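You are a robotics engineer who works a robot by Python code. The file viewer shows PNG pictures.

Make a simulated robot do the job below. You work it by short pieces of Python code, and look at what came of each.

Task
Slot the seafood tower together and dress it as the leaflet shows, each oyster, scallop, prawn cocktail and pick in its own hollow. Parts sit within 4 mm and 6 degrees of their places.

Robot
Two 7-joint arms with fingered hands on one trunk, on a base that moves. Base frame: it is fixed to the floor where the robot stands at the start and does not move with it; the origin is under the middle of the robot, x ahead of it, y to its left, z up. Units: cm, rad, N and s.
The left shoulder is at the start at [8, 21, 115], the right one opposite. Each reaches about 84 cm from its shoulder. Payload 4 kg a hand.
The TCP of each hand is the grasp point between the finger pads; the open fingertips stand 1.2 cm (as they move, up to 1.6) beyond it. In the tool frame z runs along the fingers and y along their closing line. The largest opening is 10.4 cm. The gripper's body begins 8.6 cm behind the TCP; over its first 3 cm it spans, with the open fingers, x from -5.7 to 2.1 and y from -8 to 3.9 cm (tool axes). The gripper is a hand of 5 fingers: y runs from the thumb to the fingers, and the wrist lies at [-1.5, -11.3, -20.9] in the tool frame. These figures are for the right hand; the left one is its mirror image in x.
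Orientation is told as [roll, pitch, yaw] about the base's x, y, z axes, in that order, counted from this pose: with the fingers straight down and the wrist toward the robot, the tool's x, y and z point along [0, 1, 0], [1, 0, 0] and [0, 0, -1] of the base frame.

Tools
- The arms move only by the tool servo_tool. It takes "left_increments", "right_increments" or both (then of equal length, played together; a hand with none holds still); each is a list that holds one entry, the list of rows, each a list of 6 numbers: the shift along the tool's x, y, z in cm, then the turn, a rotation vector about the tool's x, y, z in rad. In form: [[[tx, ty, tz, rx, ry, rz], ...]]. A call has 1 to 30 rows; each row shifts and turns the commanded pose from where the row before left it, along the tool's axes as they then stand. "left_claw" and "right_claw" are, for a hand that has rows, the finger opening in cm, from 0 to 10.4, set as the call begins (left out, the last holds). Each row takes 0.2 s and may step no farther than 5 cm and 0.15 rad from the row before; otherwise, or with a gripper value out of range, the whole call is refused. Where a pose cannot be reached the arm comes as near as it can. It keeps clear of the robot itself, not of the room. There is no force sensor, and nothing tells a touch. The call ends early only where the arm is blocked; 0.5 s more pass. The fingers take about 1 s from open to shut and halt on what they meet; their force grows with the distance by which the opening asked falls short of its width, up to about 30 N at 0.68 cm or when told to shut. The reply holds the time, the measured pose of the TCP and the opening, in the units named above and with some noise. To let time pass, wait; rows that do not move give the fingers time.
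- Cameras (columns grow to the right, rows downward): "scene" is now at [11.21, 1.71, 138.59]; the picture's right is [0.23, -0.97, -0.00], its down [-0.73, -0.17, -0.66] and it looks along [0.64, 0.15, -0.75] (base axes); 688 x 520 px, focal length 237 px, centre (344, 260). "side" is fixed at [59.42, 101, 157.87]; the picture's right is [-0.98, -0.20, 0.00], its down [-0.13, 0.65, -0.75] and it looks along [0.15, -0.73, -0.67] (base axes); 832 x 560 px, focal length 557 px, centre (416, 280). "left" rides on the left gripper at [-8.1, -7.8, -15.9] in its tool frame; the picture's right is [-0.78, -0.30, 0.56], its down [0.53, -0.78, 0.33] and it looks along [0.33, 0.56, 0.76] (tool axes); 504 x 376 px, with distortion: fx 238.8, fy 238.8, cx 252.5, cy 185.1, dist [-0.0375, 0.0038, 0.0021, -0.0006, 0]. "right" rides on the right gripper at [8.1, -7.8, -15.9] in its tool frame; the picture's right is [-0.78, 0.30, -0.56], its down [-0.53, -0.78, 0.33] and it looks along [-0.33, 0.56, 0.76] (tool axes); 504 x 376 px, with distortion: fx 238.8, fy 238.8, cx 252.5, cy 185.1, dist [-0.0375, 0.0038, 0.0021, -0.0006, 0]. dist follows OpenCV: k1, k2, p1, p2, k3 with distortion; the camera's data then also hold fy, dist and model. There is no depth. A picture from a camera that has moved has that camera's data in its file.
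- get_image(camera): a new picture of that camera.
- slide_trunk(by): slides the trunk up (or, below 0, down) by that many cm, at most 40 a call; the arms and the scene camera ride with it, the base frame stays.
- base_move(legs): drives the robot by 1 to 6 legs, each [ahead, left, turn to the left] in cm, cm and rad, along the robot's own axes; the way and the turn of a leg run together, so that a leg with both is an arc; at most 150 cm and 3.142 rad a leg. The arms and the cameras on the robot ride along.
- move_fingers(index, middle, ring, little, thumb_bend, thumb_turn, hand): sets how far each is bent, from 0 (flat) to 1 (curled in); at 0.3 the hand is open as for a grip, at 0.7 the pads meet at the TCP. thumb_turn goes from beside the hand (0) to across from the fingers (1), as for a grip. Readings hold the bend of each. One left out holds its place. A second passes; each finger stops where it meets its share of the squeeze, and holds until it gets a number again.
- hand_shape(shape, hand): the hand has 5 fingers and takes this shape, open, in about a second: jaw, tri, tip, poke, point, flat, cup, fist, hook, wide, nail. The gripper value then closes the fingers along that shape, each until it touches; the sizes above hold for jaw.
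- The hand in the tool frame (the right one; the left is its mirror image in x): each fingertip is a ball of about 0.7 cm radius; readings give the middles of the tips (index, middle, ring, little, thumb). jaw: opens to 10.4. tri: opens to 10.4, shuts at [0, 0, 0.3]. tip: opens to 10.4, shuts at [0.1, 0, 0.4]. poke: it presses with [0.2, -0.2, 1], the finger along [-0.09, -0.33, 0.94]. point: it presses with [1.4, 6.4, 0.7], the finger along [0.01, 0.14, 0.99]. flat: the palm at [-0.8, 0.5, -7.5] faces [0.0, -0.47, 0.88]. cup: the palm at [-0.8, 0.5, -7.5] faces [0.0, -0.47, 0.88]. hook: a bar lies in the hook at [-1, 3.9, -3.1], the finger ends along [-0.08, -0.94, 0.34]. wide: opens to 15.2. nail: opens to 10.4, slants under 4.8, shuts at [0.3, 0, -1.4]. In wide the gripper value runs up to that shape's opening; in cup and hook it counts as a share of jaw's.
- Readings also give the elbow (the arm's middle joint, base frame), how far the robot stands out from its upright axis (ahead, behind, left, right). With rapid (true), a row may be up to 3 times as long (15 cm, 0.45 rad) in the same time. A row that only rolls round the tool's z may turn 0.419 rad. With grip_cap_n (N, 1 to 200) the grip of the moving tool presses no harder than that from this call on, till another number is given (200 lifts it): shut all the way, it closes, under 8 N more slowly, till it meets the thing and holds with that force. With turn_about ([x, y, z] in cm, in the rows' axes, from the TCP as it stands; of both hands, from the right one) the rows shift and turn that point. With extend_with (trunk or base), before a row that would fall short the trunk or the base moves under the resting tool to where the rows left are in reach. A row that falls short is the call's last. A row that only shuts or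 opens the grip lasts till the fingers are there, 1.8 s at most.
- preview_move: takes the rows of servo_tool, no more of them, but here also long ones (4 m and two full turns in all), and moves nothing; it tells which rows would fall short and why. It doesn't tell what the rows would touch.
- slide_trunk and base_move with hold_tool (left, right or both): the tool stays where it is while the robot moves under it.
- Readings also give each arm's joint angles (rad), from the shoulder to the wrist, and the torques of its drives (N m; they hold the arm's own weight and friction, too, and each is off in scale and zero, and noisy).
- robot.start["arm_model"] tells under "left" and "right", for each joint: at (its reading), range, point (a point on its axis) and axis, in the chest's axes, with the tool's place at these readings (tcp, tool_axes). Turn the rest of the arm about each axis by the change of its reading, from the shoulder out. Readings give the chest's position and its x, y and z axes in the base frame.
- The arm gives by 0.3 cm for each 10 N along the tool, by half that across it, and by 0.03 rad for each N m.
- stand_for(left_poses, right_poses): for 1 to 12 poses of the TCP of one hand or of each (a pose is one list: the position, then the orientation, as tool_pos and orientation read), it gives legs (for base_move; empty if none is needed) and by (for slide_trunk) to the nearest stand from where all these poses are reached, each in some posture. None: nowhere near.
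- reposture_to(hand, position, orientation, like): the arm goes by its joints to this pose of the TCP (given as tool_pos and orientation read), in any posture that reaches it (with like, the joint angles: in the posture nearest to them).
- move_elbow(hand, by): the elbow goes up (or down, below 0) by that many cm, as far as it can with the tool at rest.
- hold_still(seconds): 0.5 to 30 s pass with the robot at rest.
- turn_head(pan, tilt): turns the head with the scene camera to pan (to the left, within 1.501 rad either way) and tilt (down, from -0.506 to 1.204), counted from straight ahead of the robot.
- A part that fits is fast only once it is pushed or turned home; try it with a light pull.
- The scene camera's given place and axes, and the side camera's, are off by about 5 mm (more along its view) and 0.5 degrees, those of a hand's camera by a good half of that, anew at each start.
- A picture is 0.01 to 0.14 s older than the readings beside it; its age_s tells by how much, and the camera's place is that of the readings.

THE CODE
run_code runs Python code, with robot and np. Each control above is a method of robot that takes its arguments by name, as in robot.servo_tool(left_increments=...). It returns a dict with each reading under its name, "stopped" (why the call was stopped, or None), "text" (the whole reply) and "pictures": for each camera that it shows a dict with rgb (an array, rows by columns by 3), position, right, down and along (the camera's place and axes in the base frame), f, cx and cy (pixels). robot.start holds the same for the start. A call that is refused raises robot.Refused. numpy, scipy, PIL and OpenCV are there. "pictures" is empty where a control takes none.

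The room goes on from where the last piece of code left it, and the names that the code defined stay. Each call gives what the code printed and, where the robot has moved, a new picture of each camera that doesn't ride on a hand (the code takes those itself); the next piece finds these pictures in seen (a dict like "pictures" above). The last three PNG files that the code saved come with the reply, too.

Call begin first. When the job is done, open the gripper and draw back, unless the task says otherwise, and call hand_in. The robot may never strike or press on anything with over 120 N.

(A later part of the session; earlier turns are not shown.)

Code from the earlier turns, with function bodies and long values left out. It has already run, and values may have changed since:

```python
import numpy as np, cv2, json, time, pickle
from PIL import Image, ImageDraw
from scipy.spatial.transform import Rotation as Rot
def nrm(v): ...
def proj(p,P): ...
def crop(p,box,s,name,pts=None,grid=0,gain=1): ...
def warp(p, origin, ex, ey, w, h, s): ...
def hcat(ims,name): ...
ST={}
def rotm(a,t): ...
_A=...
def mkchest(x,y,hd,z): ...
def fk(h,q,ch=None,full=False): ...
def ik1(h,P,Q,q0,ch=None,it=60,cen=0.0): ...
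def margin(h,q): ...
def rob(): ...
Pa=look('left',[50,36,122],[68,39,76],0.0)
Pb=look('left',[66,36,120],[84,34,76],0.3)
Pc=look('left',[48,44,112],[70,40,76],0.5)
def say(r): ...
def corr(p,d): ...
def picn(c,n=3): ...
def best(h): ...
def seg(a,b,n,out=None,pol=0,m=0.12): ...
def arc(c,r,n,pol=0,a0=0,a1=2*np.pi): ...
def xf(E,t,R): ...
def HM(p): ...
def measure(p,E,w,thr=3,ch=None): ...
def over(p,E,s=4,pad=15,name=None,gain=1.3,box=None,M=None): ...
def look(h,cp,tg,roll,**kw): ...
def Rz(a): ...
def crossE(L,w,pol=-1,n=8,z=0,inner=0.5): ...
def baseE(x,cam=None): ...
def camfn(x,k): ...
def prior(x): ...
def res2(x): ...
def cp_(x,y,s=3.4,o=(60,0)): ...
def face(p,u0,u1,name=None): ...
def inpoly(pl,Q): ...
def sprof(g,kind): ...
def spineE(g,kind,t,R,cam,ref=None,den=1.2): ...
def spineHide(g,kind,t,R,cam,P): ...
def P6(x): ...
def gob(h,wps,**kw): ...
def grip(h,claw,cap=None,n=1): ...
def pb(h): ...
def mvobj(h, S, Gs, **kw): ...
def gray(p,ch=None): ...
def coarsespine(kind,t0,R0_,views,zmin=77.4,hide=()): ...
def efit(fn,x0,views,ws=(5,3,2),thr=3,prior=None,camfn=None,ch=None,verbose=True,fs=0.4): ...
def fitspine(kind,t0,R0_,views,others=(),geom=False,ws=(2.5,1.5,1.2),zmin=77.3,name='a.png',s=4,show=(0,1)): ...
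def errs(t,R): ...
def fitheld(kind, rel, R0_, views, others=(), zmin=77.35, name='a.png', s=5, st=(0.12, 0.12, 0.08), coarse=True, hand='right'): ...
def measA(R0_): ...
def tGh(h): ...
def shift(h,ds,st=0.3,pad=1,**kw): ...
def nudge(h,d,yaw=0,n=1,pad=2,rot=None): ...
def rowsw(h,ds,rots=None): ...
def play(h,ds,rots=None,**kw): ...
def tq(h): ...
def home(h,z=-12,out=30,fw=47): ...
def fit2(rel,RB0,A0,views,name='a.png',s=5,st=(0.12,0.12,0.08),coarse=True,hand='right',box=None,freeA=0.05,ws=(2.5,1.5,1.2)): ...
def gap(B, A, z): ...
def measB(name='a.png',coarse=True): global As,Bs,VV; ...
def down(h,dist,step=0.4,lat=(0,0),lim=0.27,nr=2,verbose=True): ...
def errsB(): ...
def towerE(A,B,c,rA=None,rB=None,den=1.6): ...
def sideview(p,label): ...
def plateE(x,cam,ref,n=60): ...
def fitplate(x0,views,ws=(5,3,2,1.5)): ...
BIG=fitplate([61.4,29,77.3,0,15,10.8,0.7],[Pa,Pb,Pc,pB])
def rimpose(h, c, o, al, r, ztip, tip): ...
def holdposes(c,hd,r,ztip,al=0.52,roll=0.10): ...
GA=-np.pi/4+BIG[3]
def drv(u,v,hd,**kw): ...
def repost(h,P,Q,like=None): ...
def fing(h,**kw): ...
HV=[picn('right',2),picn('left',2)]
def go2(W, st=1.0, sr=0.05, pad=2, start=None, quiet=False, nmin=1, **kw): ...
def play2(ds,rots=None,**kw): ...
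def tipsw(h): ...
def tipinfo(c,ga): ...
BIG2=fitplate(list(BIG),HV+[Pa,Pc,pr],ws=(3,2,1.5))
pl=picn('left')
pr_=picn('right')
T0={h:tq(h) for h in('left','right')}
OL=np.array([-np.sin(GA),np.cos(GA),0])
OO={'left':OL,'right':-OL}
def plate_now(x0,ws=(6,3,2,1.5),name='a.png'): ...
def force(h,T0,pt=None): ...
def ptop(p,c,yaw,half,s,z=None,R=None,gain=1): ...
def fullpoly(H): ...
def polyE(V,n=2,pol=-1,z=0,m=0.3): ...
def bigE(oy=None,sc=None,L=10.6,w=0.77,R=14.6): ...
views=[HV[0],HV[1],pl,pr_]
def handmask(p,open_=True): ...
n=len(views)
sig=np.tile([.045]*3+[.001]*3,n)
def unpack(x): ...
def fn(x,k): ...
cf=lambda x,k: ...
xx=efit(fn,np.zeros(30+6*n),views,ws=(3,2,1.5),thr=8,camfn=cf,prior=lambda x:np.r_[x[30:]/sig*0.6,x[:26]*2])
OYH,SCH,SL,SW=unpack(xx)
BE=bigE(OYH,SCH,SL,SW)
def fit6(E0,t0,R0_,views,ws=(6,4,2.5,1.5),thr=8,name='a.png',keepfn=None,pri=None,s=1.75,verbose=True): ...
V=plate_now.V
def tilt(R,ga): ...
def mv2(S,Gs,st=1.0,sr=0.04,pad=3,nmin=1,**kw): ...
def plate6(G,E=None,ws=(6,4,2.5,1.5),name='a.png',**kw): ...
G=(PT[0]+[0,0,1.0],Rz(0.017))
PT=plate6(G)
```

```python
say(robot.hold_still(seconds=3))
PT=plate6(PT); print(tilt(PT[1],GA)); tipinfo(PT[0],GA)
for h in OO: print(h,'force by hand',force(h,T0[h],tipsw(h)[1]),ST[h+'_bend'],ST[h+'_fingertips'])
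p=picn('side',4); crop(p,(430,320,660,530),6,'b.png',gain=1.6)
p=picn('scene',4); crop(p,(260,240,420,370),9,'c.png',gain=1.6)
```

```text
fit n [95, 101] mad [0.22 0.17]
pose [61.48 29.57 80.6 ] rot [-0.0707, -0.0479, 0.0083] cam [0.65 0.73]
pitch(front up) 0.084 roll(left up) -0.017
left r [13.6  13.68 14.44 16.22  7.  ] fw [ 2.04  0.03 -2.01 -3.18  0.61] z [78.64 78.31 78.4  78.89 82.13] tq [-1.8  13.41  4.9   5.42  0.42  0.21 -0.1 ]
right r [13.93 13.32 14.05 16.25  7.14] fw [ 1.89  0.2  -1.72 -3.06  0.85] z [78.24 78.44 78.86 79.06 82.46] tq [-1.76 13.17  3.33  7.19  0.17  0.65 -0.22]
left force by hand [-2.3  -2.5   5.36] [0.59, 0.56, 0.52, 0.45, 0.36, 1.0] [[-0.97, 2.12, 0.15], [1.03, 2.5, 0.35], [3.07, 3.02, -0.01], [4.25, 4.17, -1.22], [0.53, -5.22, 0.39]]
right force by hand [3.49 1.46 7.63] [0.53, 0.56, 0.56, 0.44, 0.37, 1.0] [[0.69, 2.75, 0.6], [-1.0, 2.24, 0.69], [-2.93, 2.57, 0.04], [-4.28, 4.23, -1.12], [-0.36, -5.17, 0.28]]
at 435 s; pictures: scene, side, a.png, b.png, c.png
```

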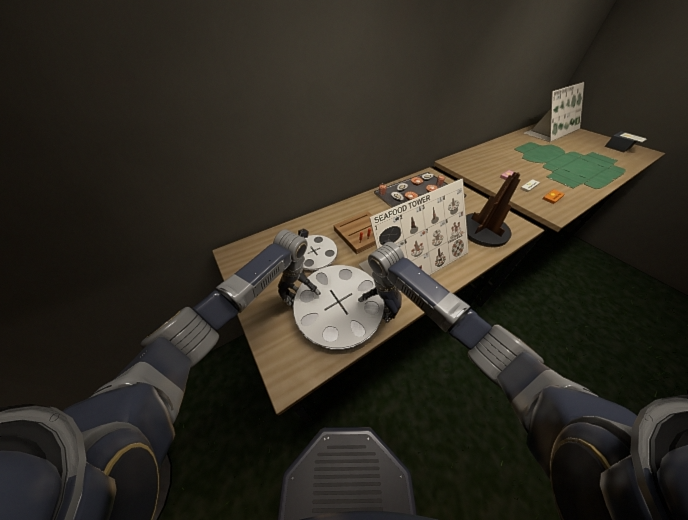

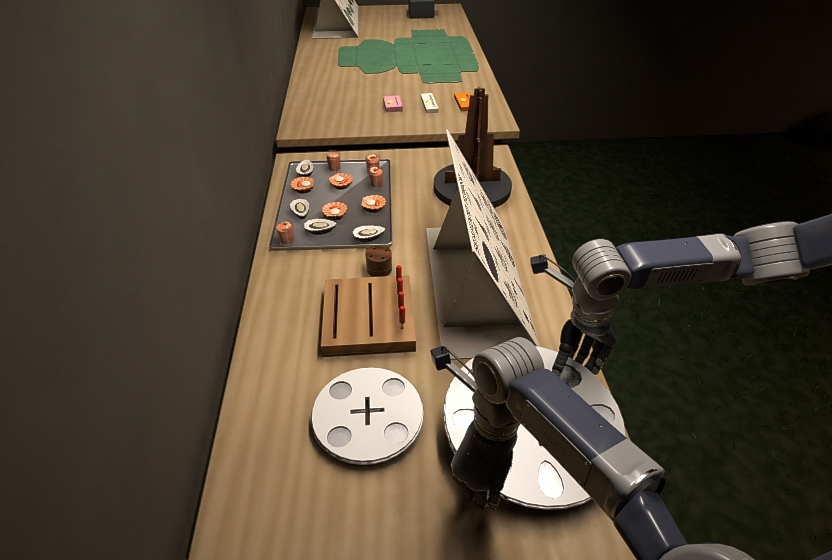

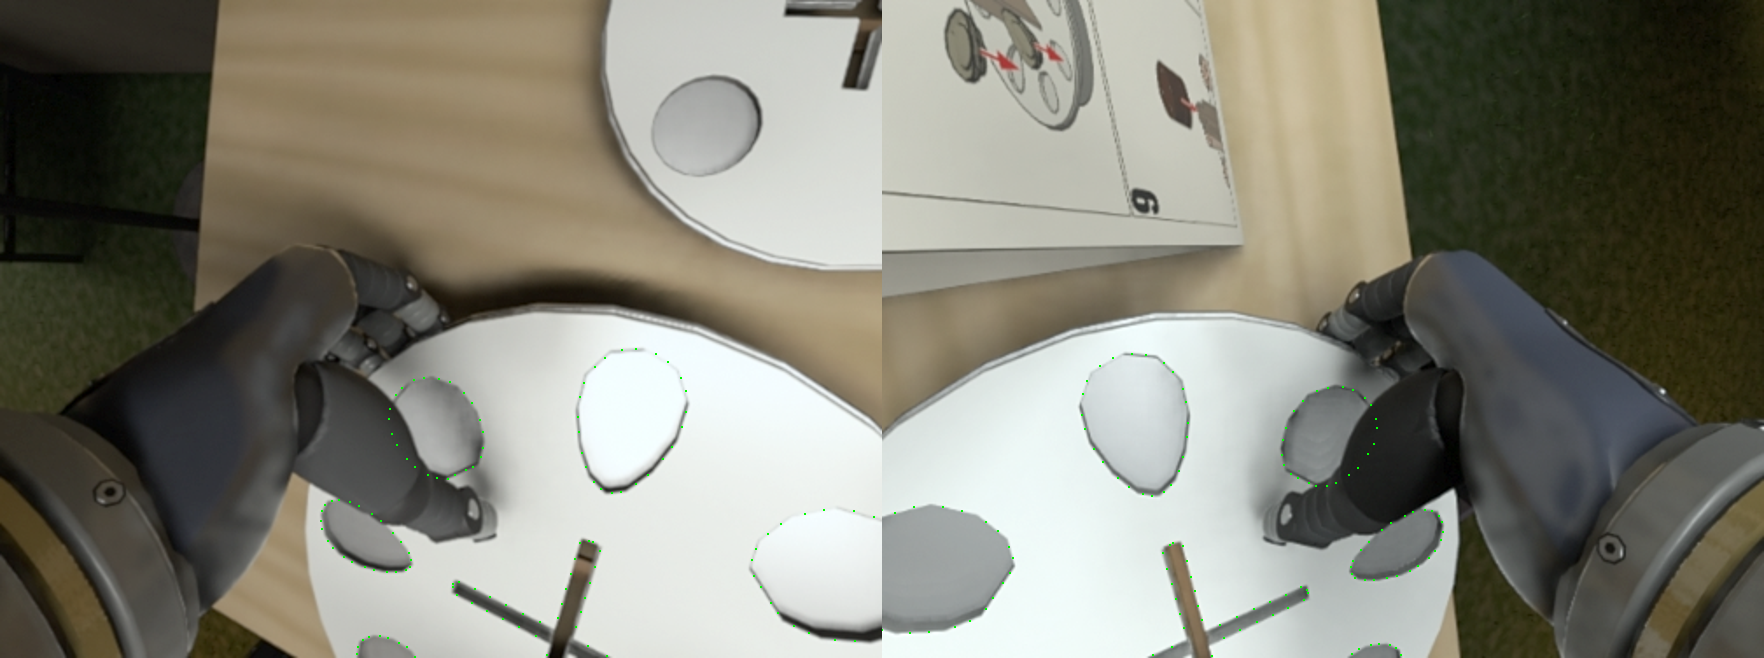

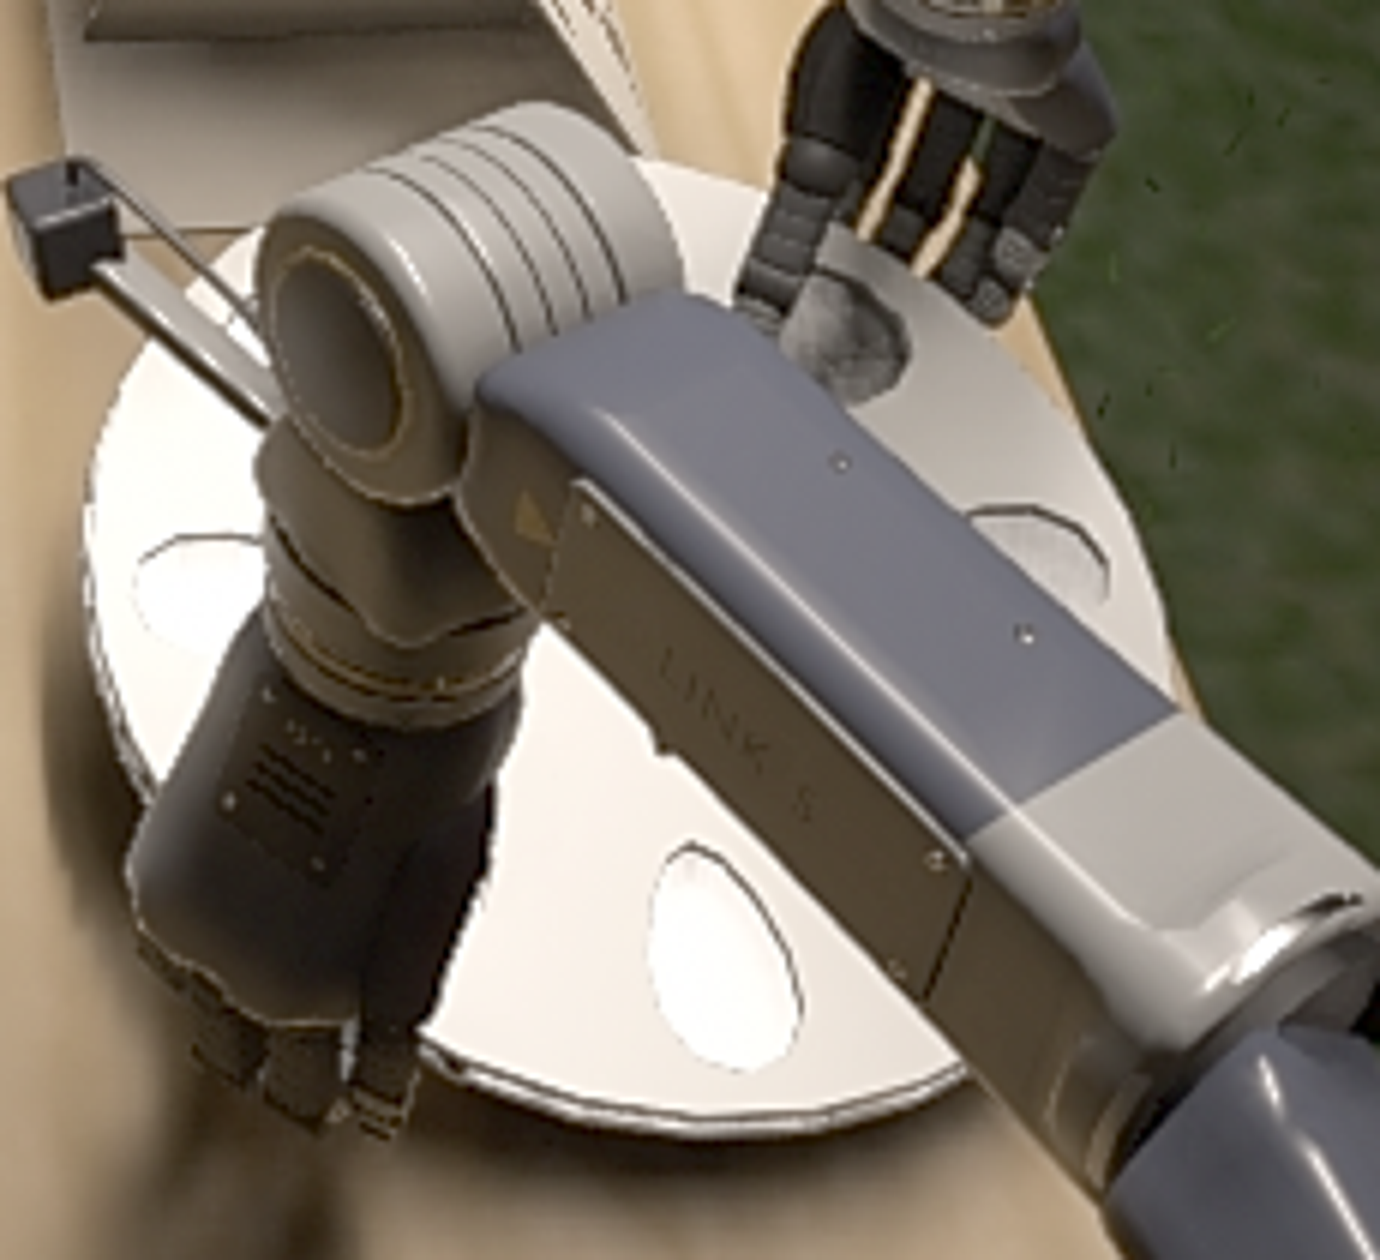

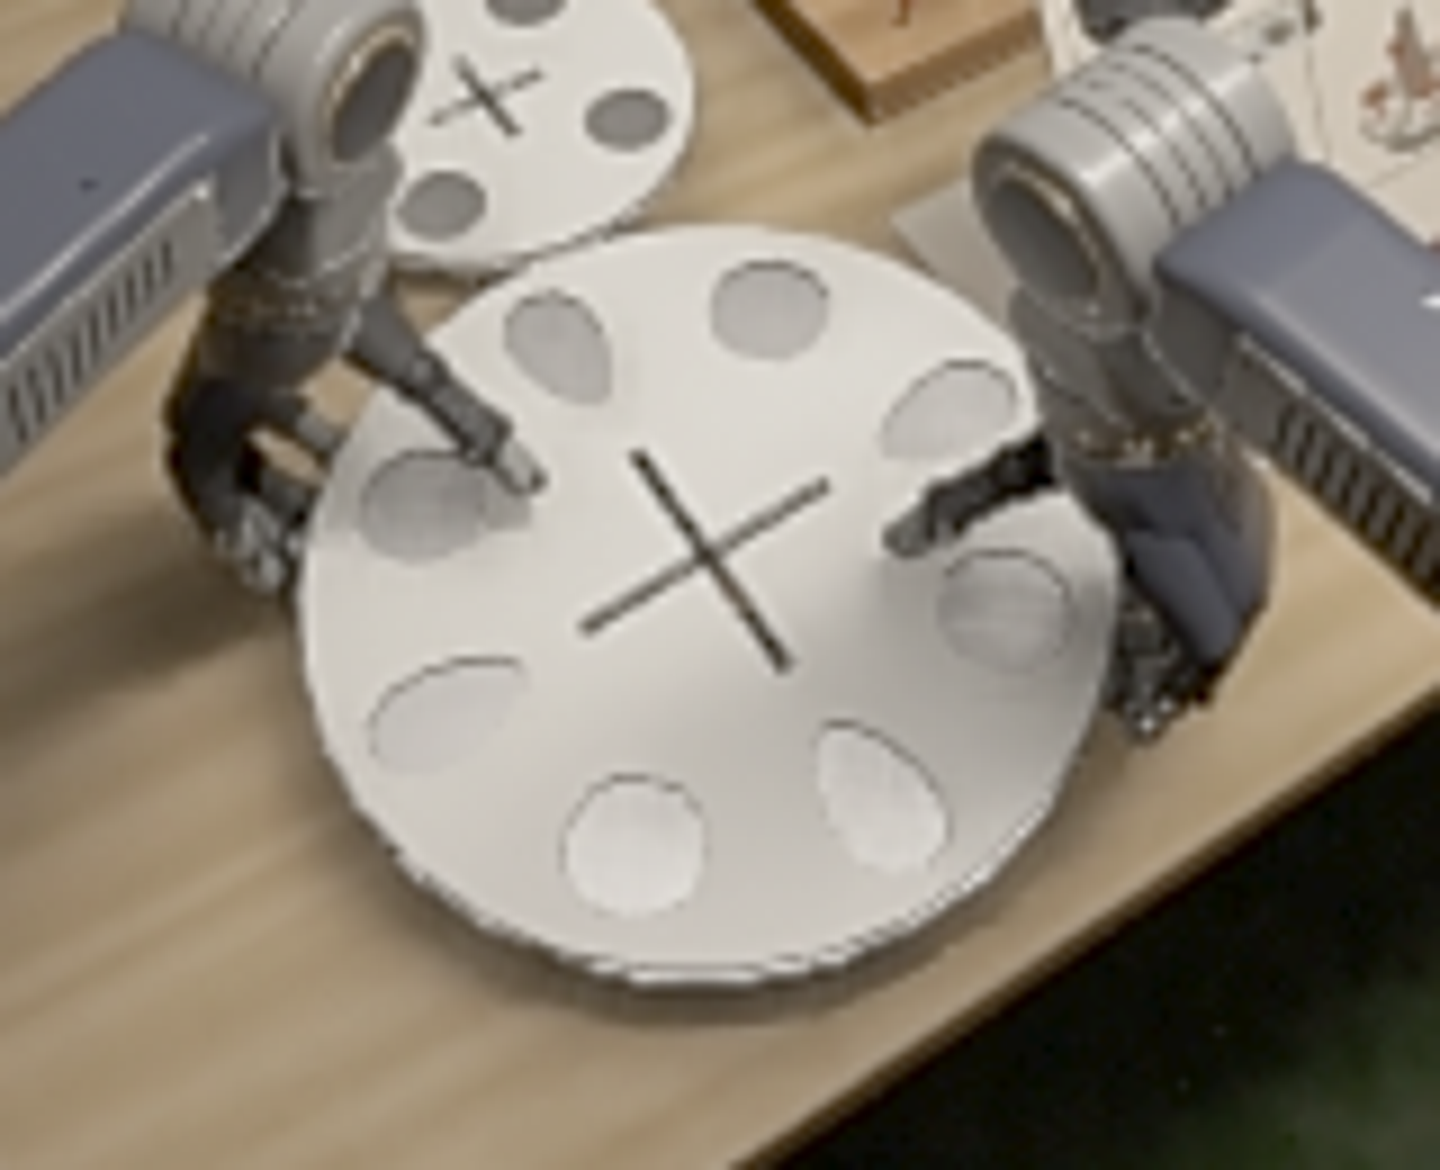

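```python
def rep(P,ga):
    print(tilt(P[1],ga))
    for h in OO:
        T=(tipsw(h)-P[0])@P[1]; a=np.arctan2(P[1][1,0],P[1][0,0]); f=Rz(ga-a)[:,0]
        print(' ',h,'r',np.hypot(T[:,0],T[:,1]),'fw',T@f,'dz',T[:,2],'bend',ST[h+'_bend'][:5],'F',force(h,T0[h],tipsw(h)[1]))
rep(PT,GA)
G=(PT[0]+[0,0,-1.0],Rz(0.014))
mv2(PT,[G],nmin=4,pad=1)
say(robot.move_fingers(hand='left',thumb_bend=0.57)); say(robot.move_fingers(hand='right',thumb_bend=0.57))
PT=plate6(G); rep(PT,GA)
for h in OO: print(ST[h+'_fingertips'])
```

```text
pitch(front up) 0.084 roll(left up) -0.017
  left r [13.61 13.71 14.5  16.27  6.99] fw [ 1.85 -0.18 -2.2  -3.33  0.72] dz [-1.9  -2.06 -1.79 -1.17  1.59] bend [0.59, 0.56, 0.52, 0.45, 0.36] F [-2.3  -2.5   5.36]
  right r [13.86 13.28 14.04 16.25  7.18] fw [ 1.7   0.03 -1.85 -3.16  1.01] dz [-2.74 -2.4  -1.83 -1.55  1.66] bend [0.53, 0.56, 0.56, 0.44, 0.37] F [3.49 1.46 7.63]
fit n [95, 101] mad [0.23 0.17]
pose [61.51 29.38 79.39] rot [0.0291, 0.0289, 0.0219] cam [0.93 0.94]
pitch(front up) -0.041 roll(left up) -0.000
  left r [13.8  13.82 14.64 16.31  9.67] fw [ 1.71 -0.39 -2.29 -3.57  1.  ] dz [-2.08 -1.94 -1.75 -1.17  0.53] bend [0.56, 0.56, 0.51, 0.45, 0.57] F [-1.14 -1.78  5.99]
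  right r [13.83 13.11 14.07 16.2   9.47] fw [ 1.83  0.02 -1.5  -2.98  1.23] dz [-2.53 -2.47 -1.73 -1.51  0.49] bend [0.52, 0.55, 0.56, 0.44, 0.56] F [1.9  0.62 8.48]
[[-1.05, 2.5, 0.42], [1.05, 2.61, 0.34], [2.95, 3.15, -0.06], [4.25, 4.17, -1.22], [-0.15, -2.31, 0.22]]
[[0.78, 2.74, 0.61], [-1.02, 2.22, 0.96], [-2.59, 2.61, -0.04], [-4.11, 4.18, -1.15], [0.09, -2.51, 0.27]]
at 439 s; pictures: scene, side, a.png
```

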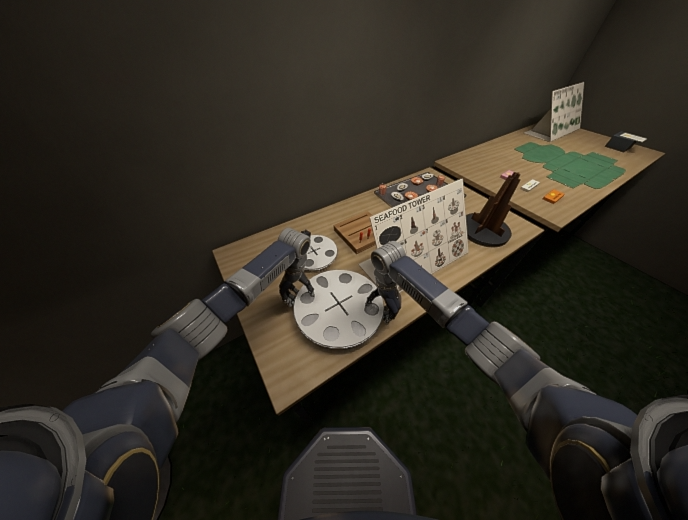

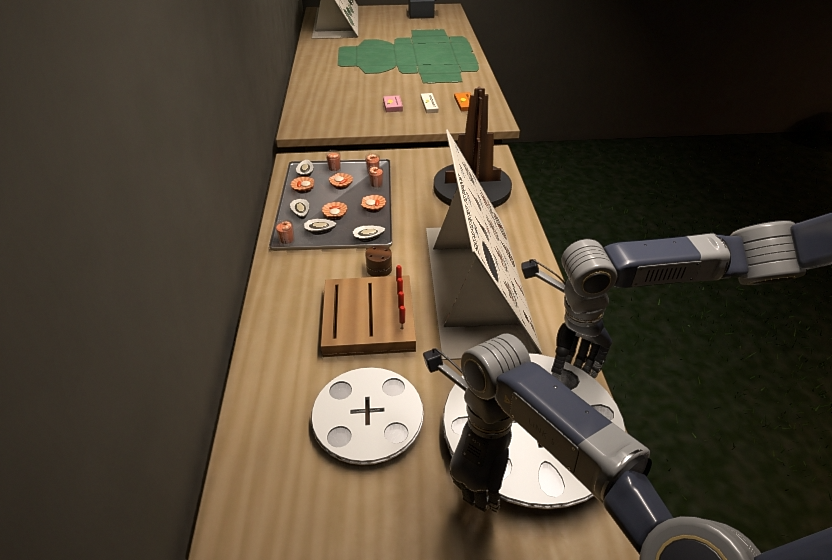

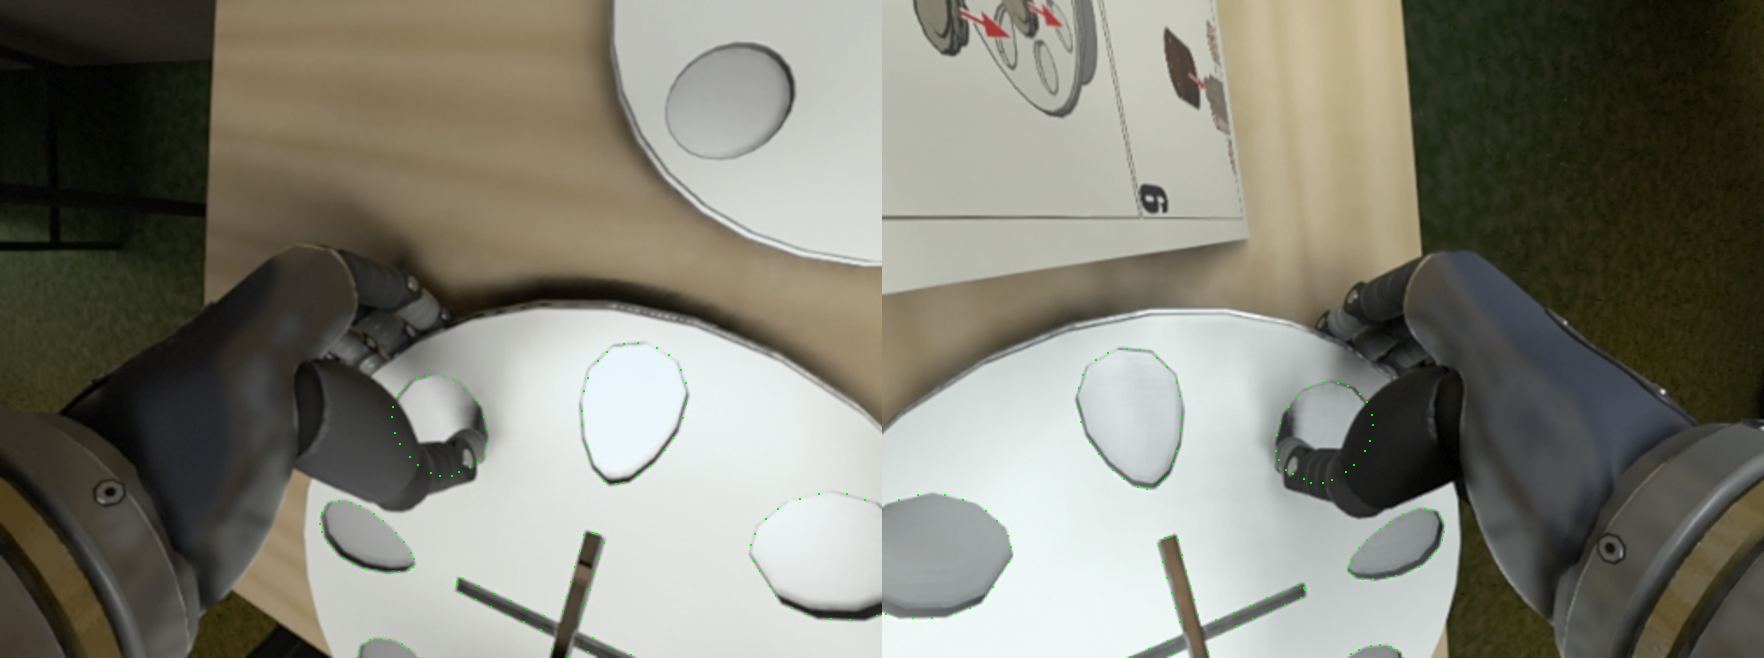

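```python
for i in range(2):
    say(robot.hold_still(seconds=3))
    PT=plate6(PT,ws=(4,2.5,1.5)); rep(PT,GA)
```

```text
fit n [93, 98] mad [0.25 0.18]
pose [61.45 29.34 79.42] rot [0.053, 0.0493, 0.0255] cam [0.74 0.65]
pitch(front up) -0.072 roll(left up) 0.002
  left r [13.88 13.71 14.32 16.38  9.37] fw [ 1.78 -0.43 -2.38 -3.6   0.84] dz [-1.99 -2.07 -1.89 -1.39  0.38] bend [0.58, 0.56, 0.54, 0.45, 0.58] F [-1.96 -1.92  6.29]
  right r [13.96 13.11 14.02 16.15  9.44] fw [ 1.99  0.17 -1.41 -2.89  1.24] dz [-2.55 -2.42 -1.77 -1.59  0.54] bend [0.51, 0.55, 0.56, 0.44, 0.56] F [2.65 1.1  8.95]
fit n [92, 98] mad [0.25 0.17]
pose [61.45 29.34 79.43] rot [0.053, 0.0495, 0.0254] cam [0.73 0.64]
pitch(front up) -0.072 roll(left up) 0.002
  left r [13.88 13.71 14.32 16.38  9.37] fw [ 1.78 -0.43 -2.39 -3.6   0.83] dz [-1.99 -2.07 -1.89 -1.39  0.38] bend [0.58, 0.56, 0.54, 0.45, 0.58] F [-2.01 -2.11  6.6 ]
  right r [13.96 13.11 14.02 16.15  9.44] fw [ 1.99  0.17 -1.41 -2.89  1.24] dz [-2.55 -2.42 -1.77 -1.6   0.54] bend [0.51, 0.55, 0.56, 0.44, 0.56] F [3.14 1.25 8.28]
at 445 s; pictures: scene, side, a.png
```

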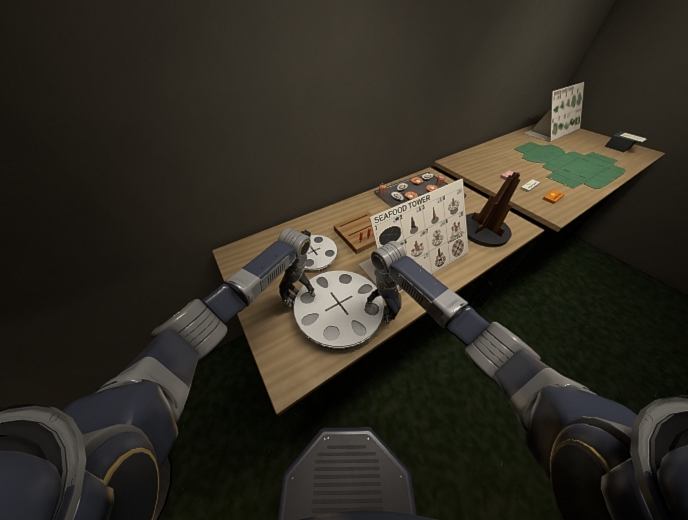

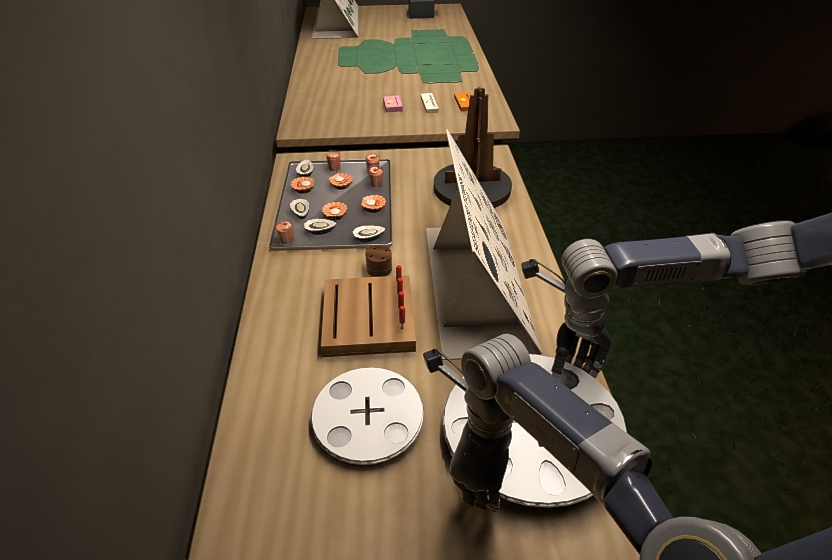

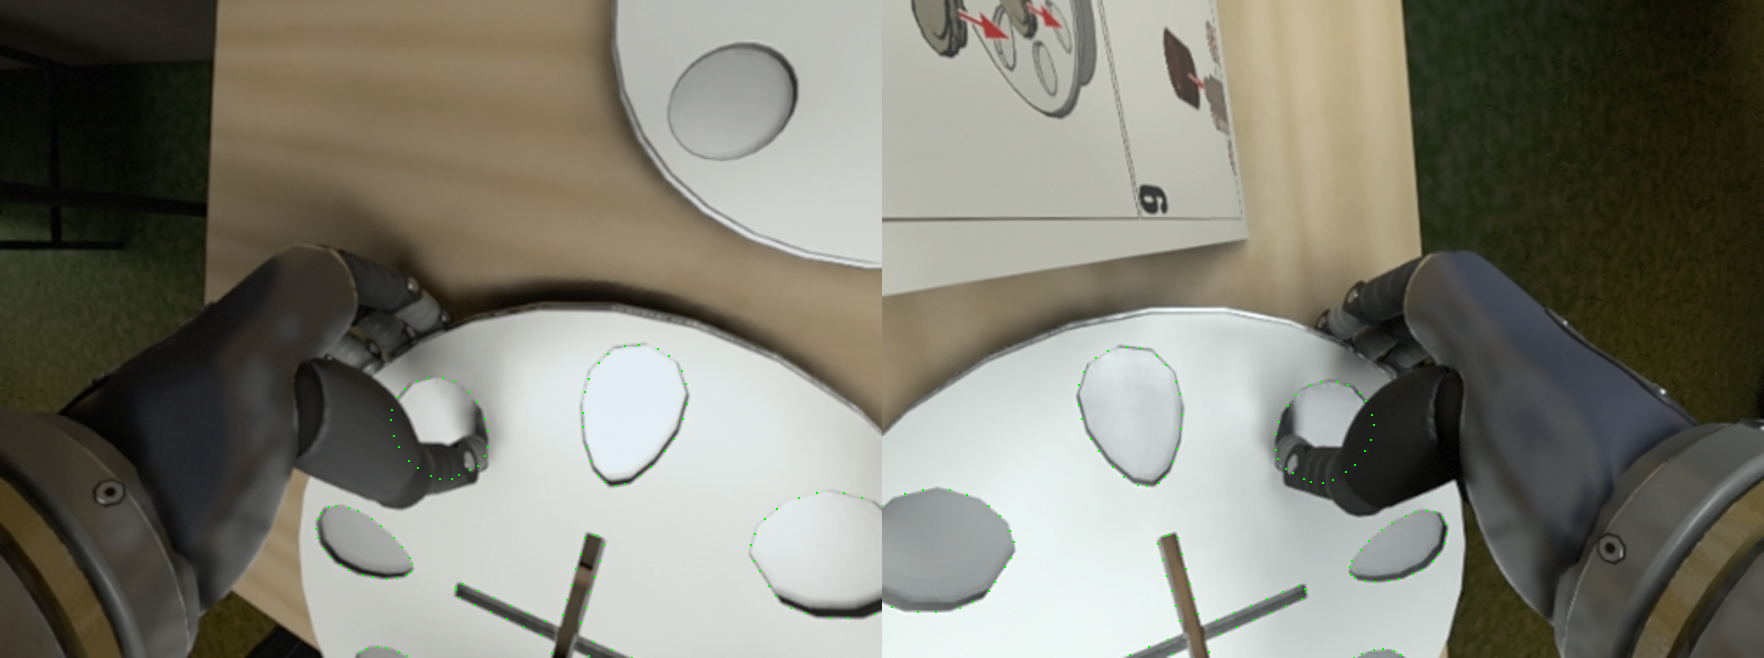

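```python
say(robot.move_fingers(hand='left',thumb_bend=0.61)); say(robot.move_fingers(hand='right',thumb_bend=0.61))
PT=plate6(PT); rep(PT,GA)
say(robot.hold_still(seconds=3))
PT=plate6(PT); rep(PT,GA)
for h in OO: print(ST[h+'_fingertips'])
```

```text
fit n [91, 100] mad [0.28 0.21]
pose [61.44 29.31 79.43] rot [0.0785, 0.0654, 0.0249] cam [0.58 0.61]
pitch(front up) -0.102 roll(left up) 0.008
  left r [13.85 13.65 14.1  16.31 10.6 ] fw [ 1.73 -0.37 -2.26 -3.55  0.91] dz [-1.91 -2.05 -1.84 -1.49  0.19] bend [0.58, 0.56, 0.56, 0.45, 0.62] F [-2.39 -2.35  5.78]
  right r [13.98 13.22 13.9  16.16  9.86] fw [ 2.01  0.16 -1.58 -2.9   1.1 ] dz [-2.62 -2.53 -1.78 -1.7   0.21] bend [0.5, 0.55, 0.57, 0.44, 0.6] F [3.7  1.34 9.35]
fit n [96, 96] mad [0.24 0.18]
pose [61.53 29.35 79.38] rot [0.0854, 0.0749, 0.0256] cam [0.57 0.53]
pitch(front up) -0.113 roll(left up) 0.006
  left r [13.83 13.57 14.04 16.24 10.91] fw [ 1.84 -0.37 -2.27 -3.56  0.92] dz [-1.95 -2.02 -1.94 -1.5   0.08] bend [0.55, 0.56, 0.55, 0.45, 0.62] F [-1.19 -1.29  4.82]
  right r [14.05 13.26 13.93 16.2   9.82] fw [ 2.07  0.14 -1.45 -2.93  1.19] dz [-2.66 -2.52 -1.89 -1.73  0.23] bend [0.5, 0.55, 0.57, 0.44, 0.6] F [ 2.28  0.55 10.03]
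[[-1.11, 2.53, 0.36], [1.1, 2.45, 0.44], [2.99, 2.67, 0.19], [4.25, 4.17, -1.22], [-0.19, -0.94, 0.01]]
[[0.91, 3.01, 0.72], [-1.01, 2.34, 0.91], [-2.6, 2.5, 0.05], [-4.11, 4.18, -1.15], [0.15, -2.05, 0.31]]
at 450 s; pictures: scene, side, a.png
```

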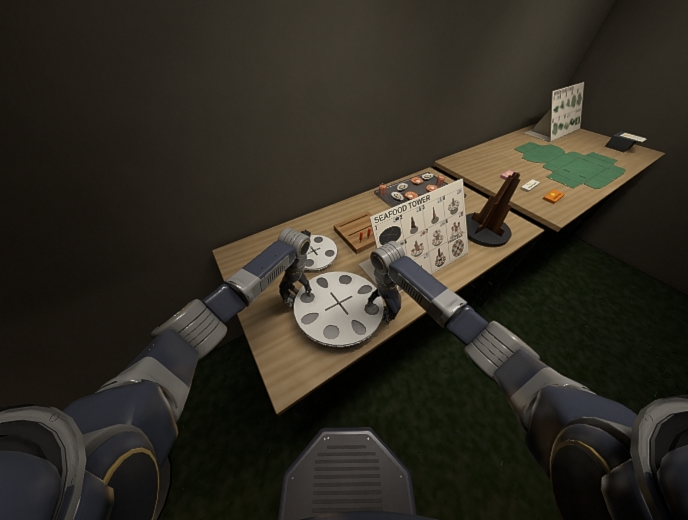

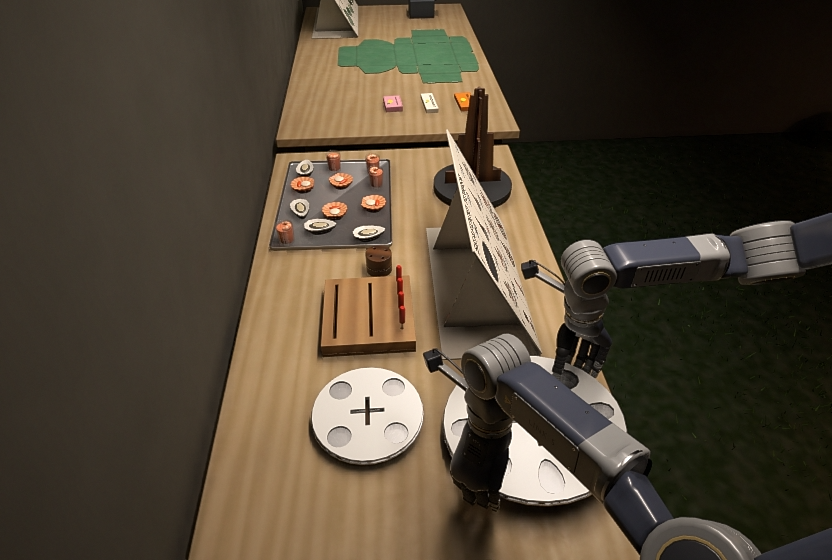

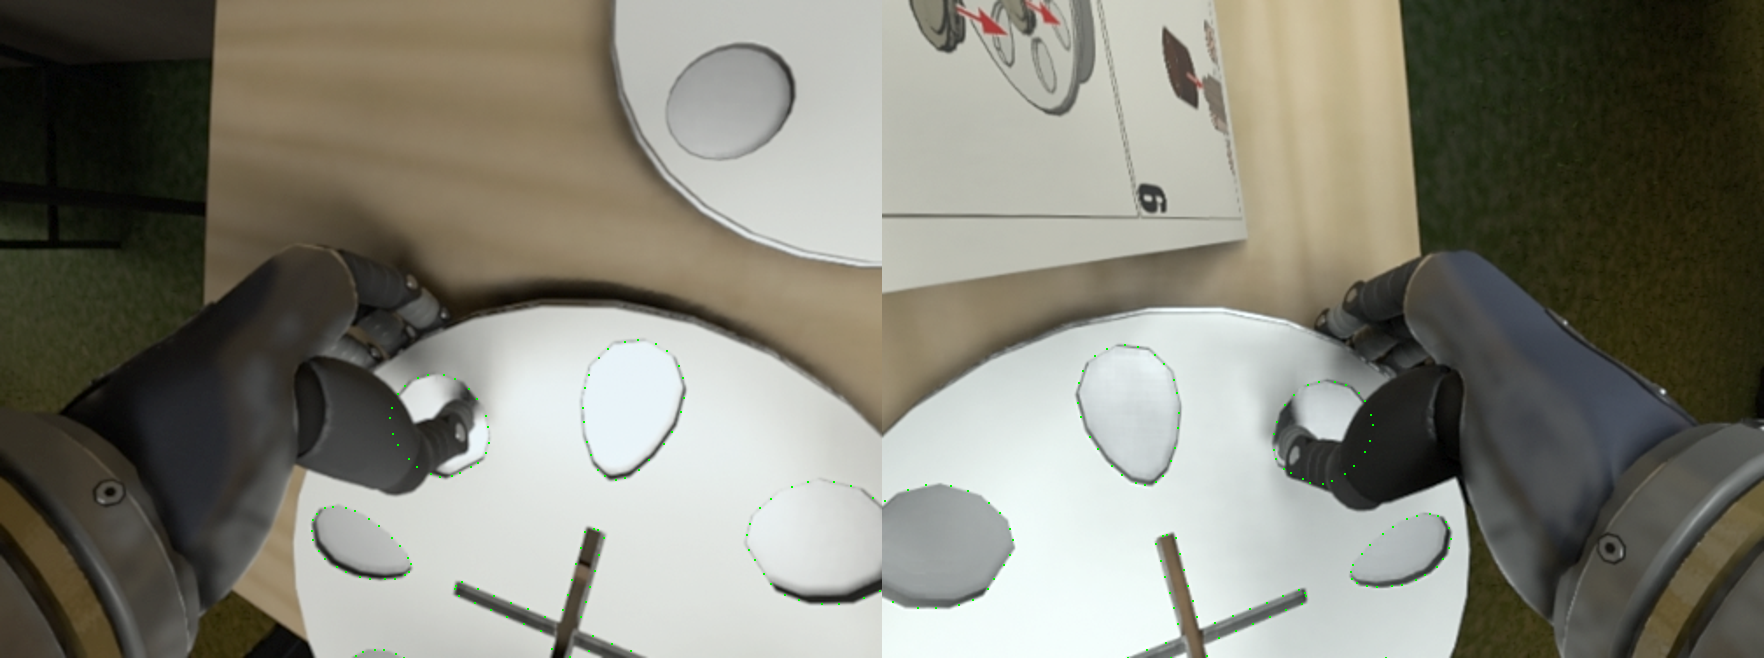

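```python
G=(PT[0]+[0,0,3.0],Rz(0.02))
mv2(PT,[G],nmin=6,pad=2)
PT=plate6(G); rep(PT,GA)
for i in range(2):
    say(robot.hold_still(seconds=4))
    PT=plate6(PT,ws=(4,2.5,1.5)); rep(PT,GA)
p=plate6.V[1]; T=tipsw('right'); a=crop(p,(220,120,340,290),5,None,pts=proj(p,T),gain=1.8)
p=plate6.V[0]; T=tipsw('left'); b=crop(p,(164,120,284,290),5,None,pts=proj(p,T),gain=1.8); hcat([b,a],'b.png')
```

```text
fit n [95, 100] mad [0.26 0.17]
pose [61.51 29.28 82.44] rot [0.0046, 0.0057, 0.0197] cam [0.65 0.6 ]
pitch(front up) -0.007 roll(left up) -0.001
  left r [13.85 13.59 14.05 16.25 10.93] fw [ 1.9  -0.31 -2.2  -3.49  0.97] dz [-1.96 -2.02 -1.95 -1.5   0.13] bend [0.55, 0.56, 0.55, 0.45, 0.62] F [-1.34 -2.37  3.5 ]
  right r [14.13 13.28 13.95 16.15  9.8 ] fw [ 1.88  0.06 -1.53 -3.01  1.18] dz [-2.6  -2.62 -1.85 -1.71  0.25] bend [0.49, 0.54, 0.56, 0.44, 0.6] F [ 2.86  1.74 10.46]
fit n [100, 100] mad [0.25 0.16]
pose [61.49 29.27 82.47] rot [0.0063, 0.0064, 0.0198] cam [0.67 0.61]
pitch(front up) -0.009 roll(left up) -0.000
  left r [13.85 13.59 14.05 16.25 10.93] fw [ 1.91 -0.3  -2.2  -3.49  0.97] dz [-1.95 -2.02 -1.94 -1.5   0.13] bend [0.55, 0.56, 0.55, 0.45, 0.62] F [-1.57 -2.43  3.49]
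  right r [14.12 13.26 14.04 16.14  9.79] fw [ 1.9   0.07 -1.43 -2.99  1.19] dz [-2.6  -2.62 -1.82 -1.72  0.24] bend [0.49, 0.54, 0.56, 0.44, 0.6] F [3.03 2.15 9.22]
fit n [95, 101] mad [0.26 0.18]
pose [61.5  29.28 82.48] rot [0.0074, 0.0072, 0.0191] cam [0.66 0.61]
pitch(front up) -0.010 roll(left up) 0.000
  left r [13.86 13.59 14.05 16.25 10.93] fw [ 1.92 -0.29 -2.19 -3.48  0.97] dz [-1.94 -2.01 -1.94 -1.5   0.14] bend [0.55, 0.56, 0.55, 0.45, 0.62] F [-1.61 -2.64  3.48]
  right r [14.14 13.28 14.05 16.15  9.8 ] fw [ 1.9   0.08 -1.42 -2.99  1.19] dz [-2.6  -2.63 -1.83 -1.74  0.23] bend [0.49, 0.54, 0.56, 0.44, 0.6] F [2.83 1.35 9.68]
at 460 s; pictures: scene, side, a.png, b.png
```

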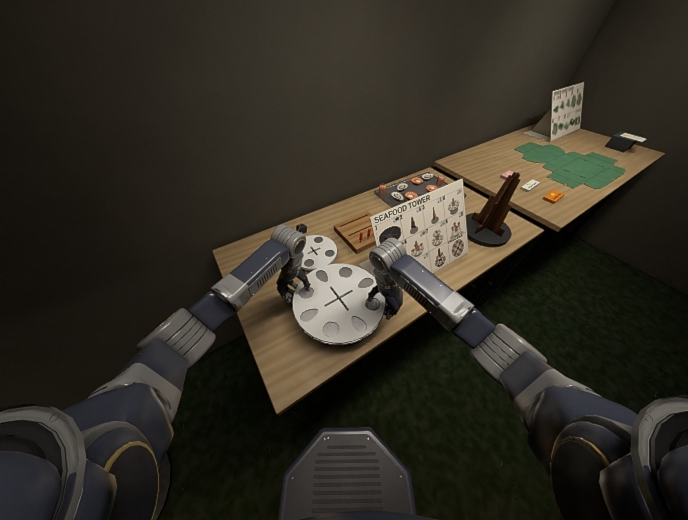

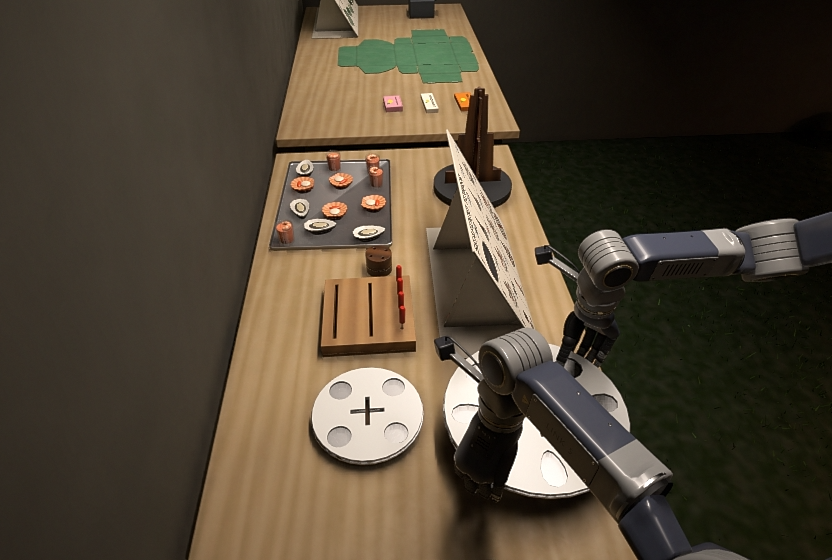

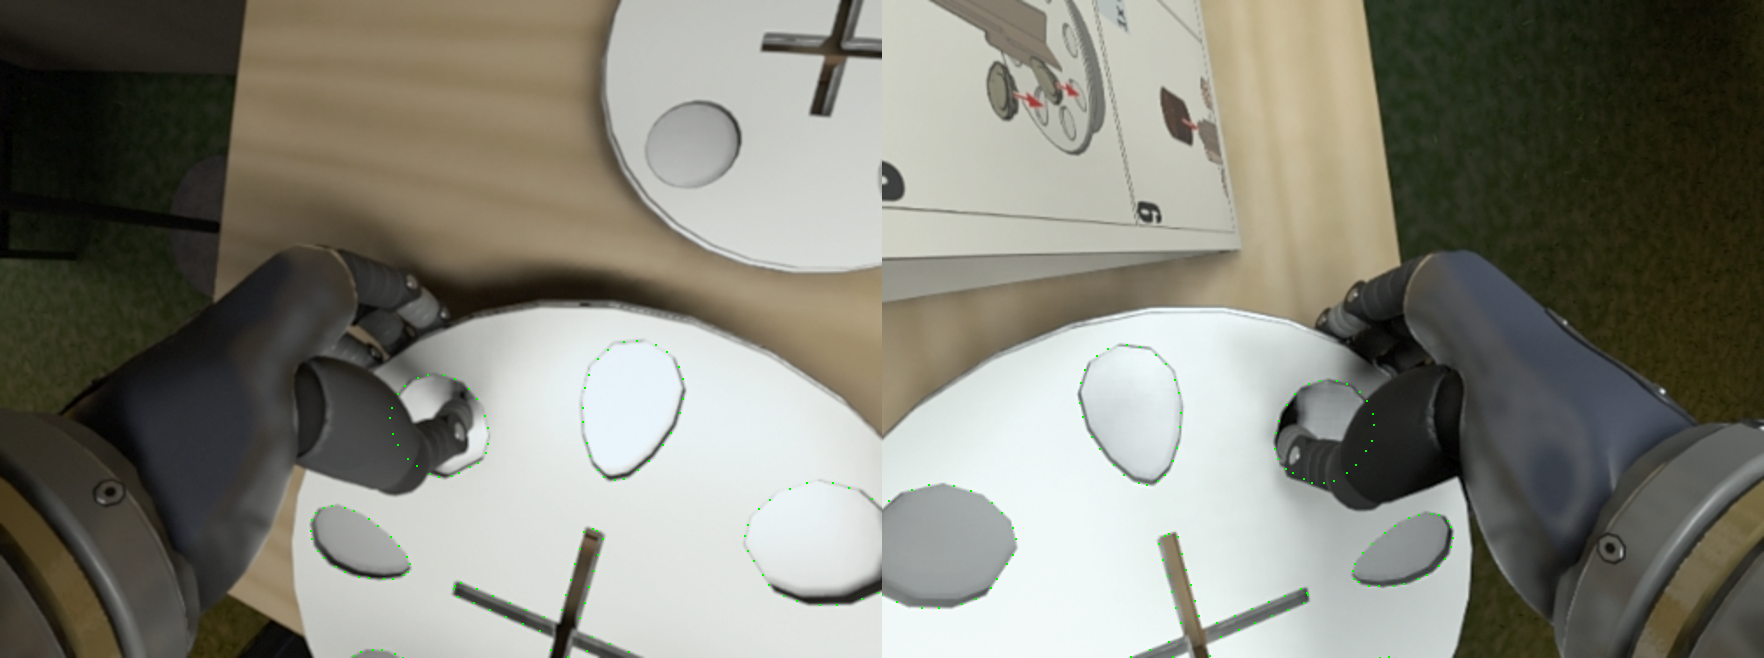

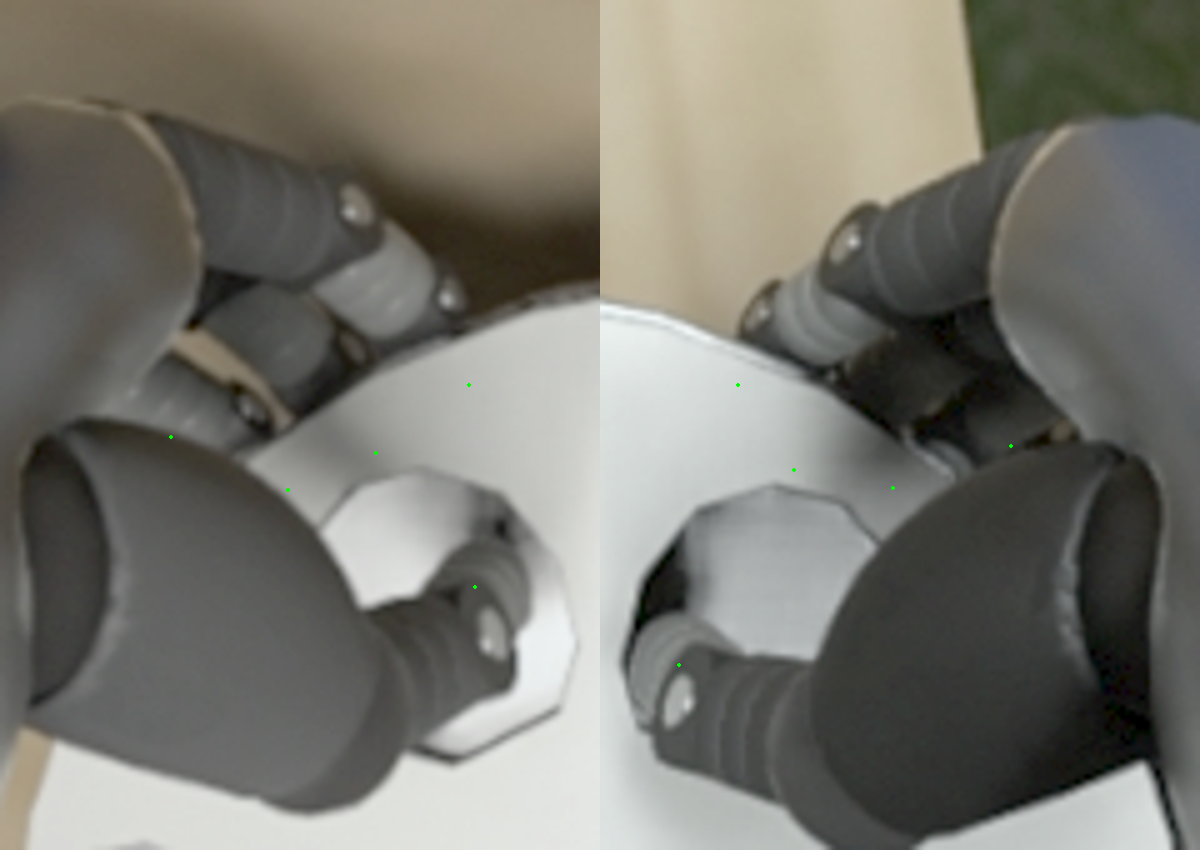

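```python
REL={h:(PT[1].T@(best(h)[0]-PT[0]),PT[1].T@best(h)[1]) for h in OO}
def handsfor(P): return {h:(P[0]+P[1]@REL[h][0],P[1]@REL[h][1]) for h in OO}
TG=(np.array([60.55,-46.76,82.1]),Rz(0.028+np.pi/2))
print(_A['left']['rg'].T)
for (u,v,hd) in [(18.8,-88.5,0.785),(18,-85,0.75),(17,-80,0.68),(15,-72.5,0.58),(19,-83,0.8)]:
    for zc in (122,):
        H=handsfor(TG); ch=mkchest(u,v,hd,zc); s=''
        for h in OO:
            q,e=ik1(h,*H[h],np.array(ST[h+'_joint angles']),ch); el=fk(h,q,ch,True)[2][3]
            s+=' | %s e %.2f m %.2f q %s el %s'%(h,e,margin(h,q),q,el)
        print((u,v,hd),'d %.1f'%np.hypot(60.55-u,-46.76-v),s)
for h in OO: print(ST[h+'_joint angles'],margin(h,np.array(ST[h+'_joint angles'])))
print(rob(),ST['trunk travel'] if 'trunk travel' in ST else [k for k in ST])
```

```text
[[-1.87 -1.15 -2.57  0.03 -2.86 -2.01 -3.  ]
 [ 1.87  2.16  2.57  2.57  2.86  2.01  3.  ]]
(18.8, -88.5, 0.785) d 59.0  | left e 0.00 m 0.43 q [ 0.2   1.01 -1.05  0.83  0.71 -1.57  2.1 ] el [ 21.66 -46.35 105.34] | right e 0.00 m 0.47 q [ 0.19  1.04 -1.06  0.78  0.74 -1.53  2.02] el [ 60.99 -85.03 106.04]
(18, -85, 0.75) d 57.2  | left e 0.00 m 0.38 q [ 0.24  0.96 -1.06  0.96  0.69 -1.63  2.2 ] el [ 21.09 -43.31 104.04] | right e 0.00 m 0.45 q [ 0.26  1.   -1.09  0.88  0.73 -1.56  2.  ] el [ 60.57 -84.93 105.14]
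(17, -80, 0.68) d 54.8  | left e 0.00 m 0.31 q [ 0.3   0.88 -1.08  1.13  0.65 -1.7   2.34] el [ 20.93 -39.08 102.22] | right e 0.00 m 0.43 q [ 0.32  0.97 -1.12  0.98  0.72 -1.58  1.96] el [ 59.43 -84.56 104.36]
(15, -72.5, 0.58) d 52.3  | left e 0.00 m 0.23 q [ 0.3   0.8  -1.1   1.28  0.61 -1.78  2.53] el [ 21.72 -33.4  100.4 ] | right e 0.00 m 0.42 q [ 0.41  0.94 -1.15  1.07  0.71 -1.59  1.86] el [ 56.63 -83.46 103.77]
(19, -83, 0.8) d 55.1  | left e 0.00 m 0.36 q [ 0.18  0.94 -1.07  1.    0.69 -1.64  2.24] el [ 20.96 -42.04 103.66] | right e 0.00 m 0.38 q [ 0.43  0.92 -1.12  1.08  0.68 -1.63  2.04] el [ 61.77 -85.17 103.25]
[0.374, 0.922, -1.14, 1.068, 0.691, -1.599, 1.911] 0.4081300000000001
[0.349, 0.785, -1.117, 1.278, 0.604, -1.745, 2.466] 0.26213
[ 16.07  54.9   -0.55 123.58] ['time_s', 'left_tool_pos', 'left_orientation', 'left_opening', 'left_shape', 'left_bend', 'left_fingertips', 'left_joint angles', 'left_joint torques', 'left_elbow', 'right_tool_pos', 'right_orientation', 'right_opening', 'right_shape', 'right_bend', 'right_fingertips', 'right_joint angles', 'right_joint torques', 'right_elbow', 'trunk travel left (down, up)', 'robot x, y, heading', 'stands out', 'chest position', 'chest axes', 'head pan, tilt', "left joints allow a turn about the tool's z of", 'taken', "right joints allow a turn about the tool's z of", 'right hand out of reach, approached as far as the arm can', 'left hand out of reach, approached as far as the arm can', 'stopped in leg 2', 'stopped (left hand)', 'stopped in leg 1']
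at 460 s; pictures: none, as the robot has not moved
```

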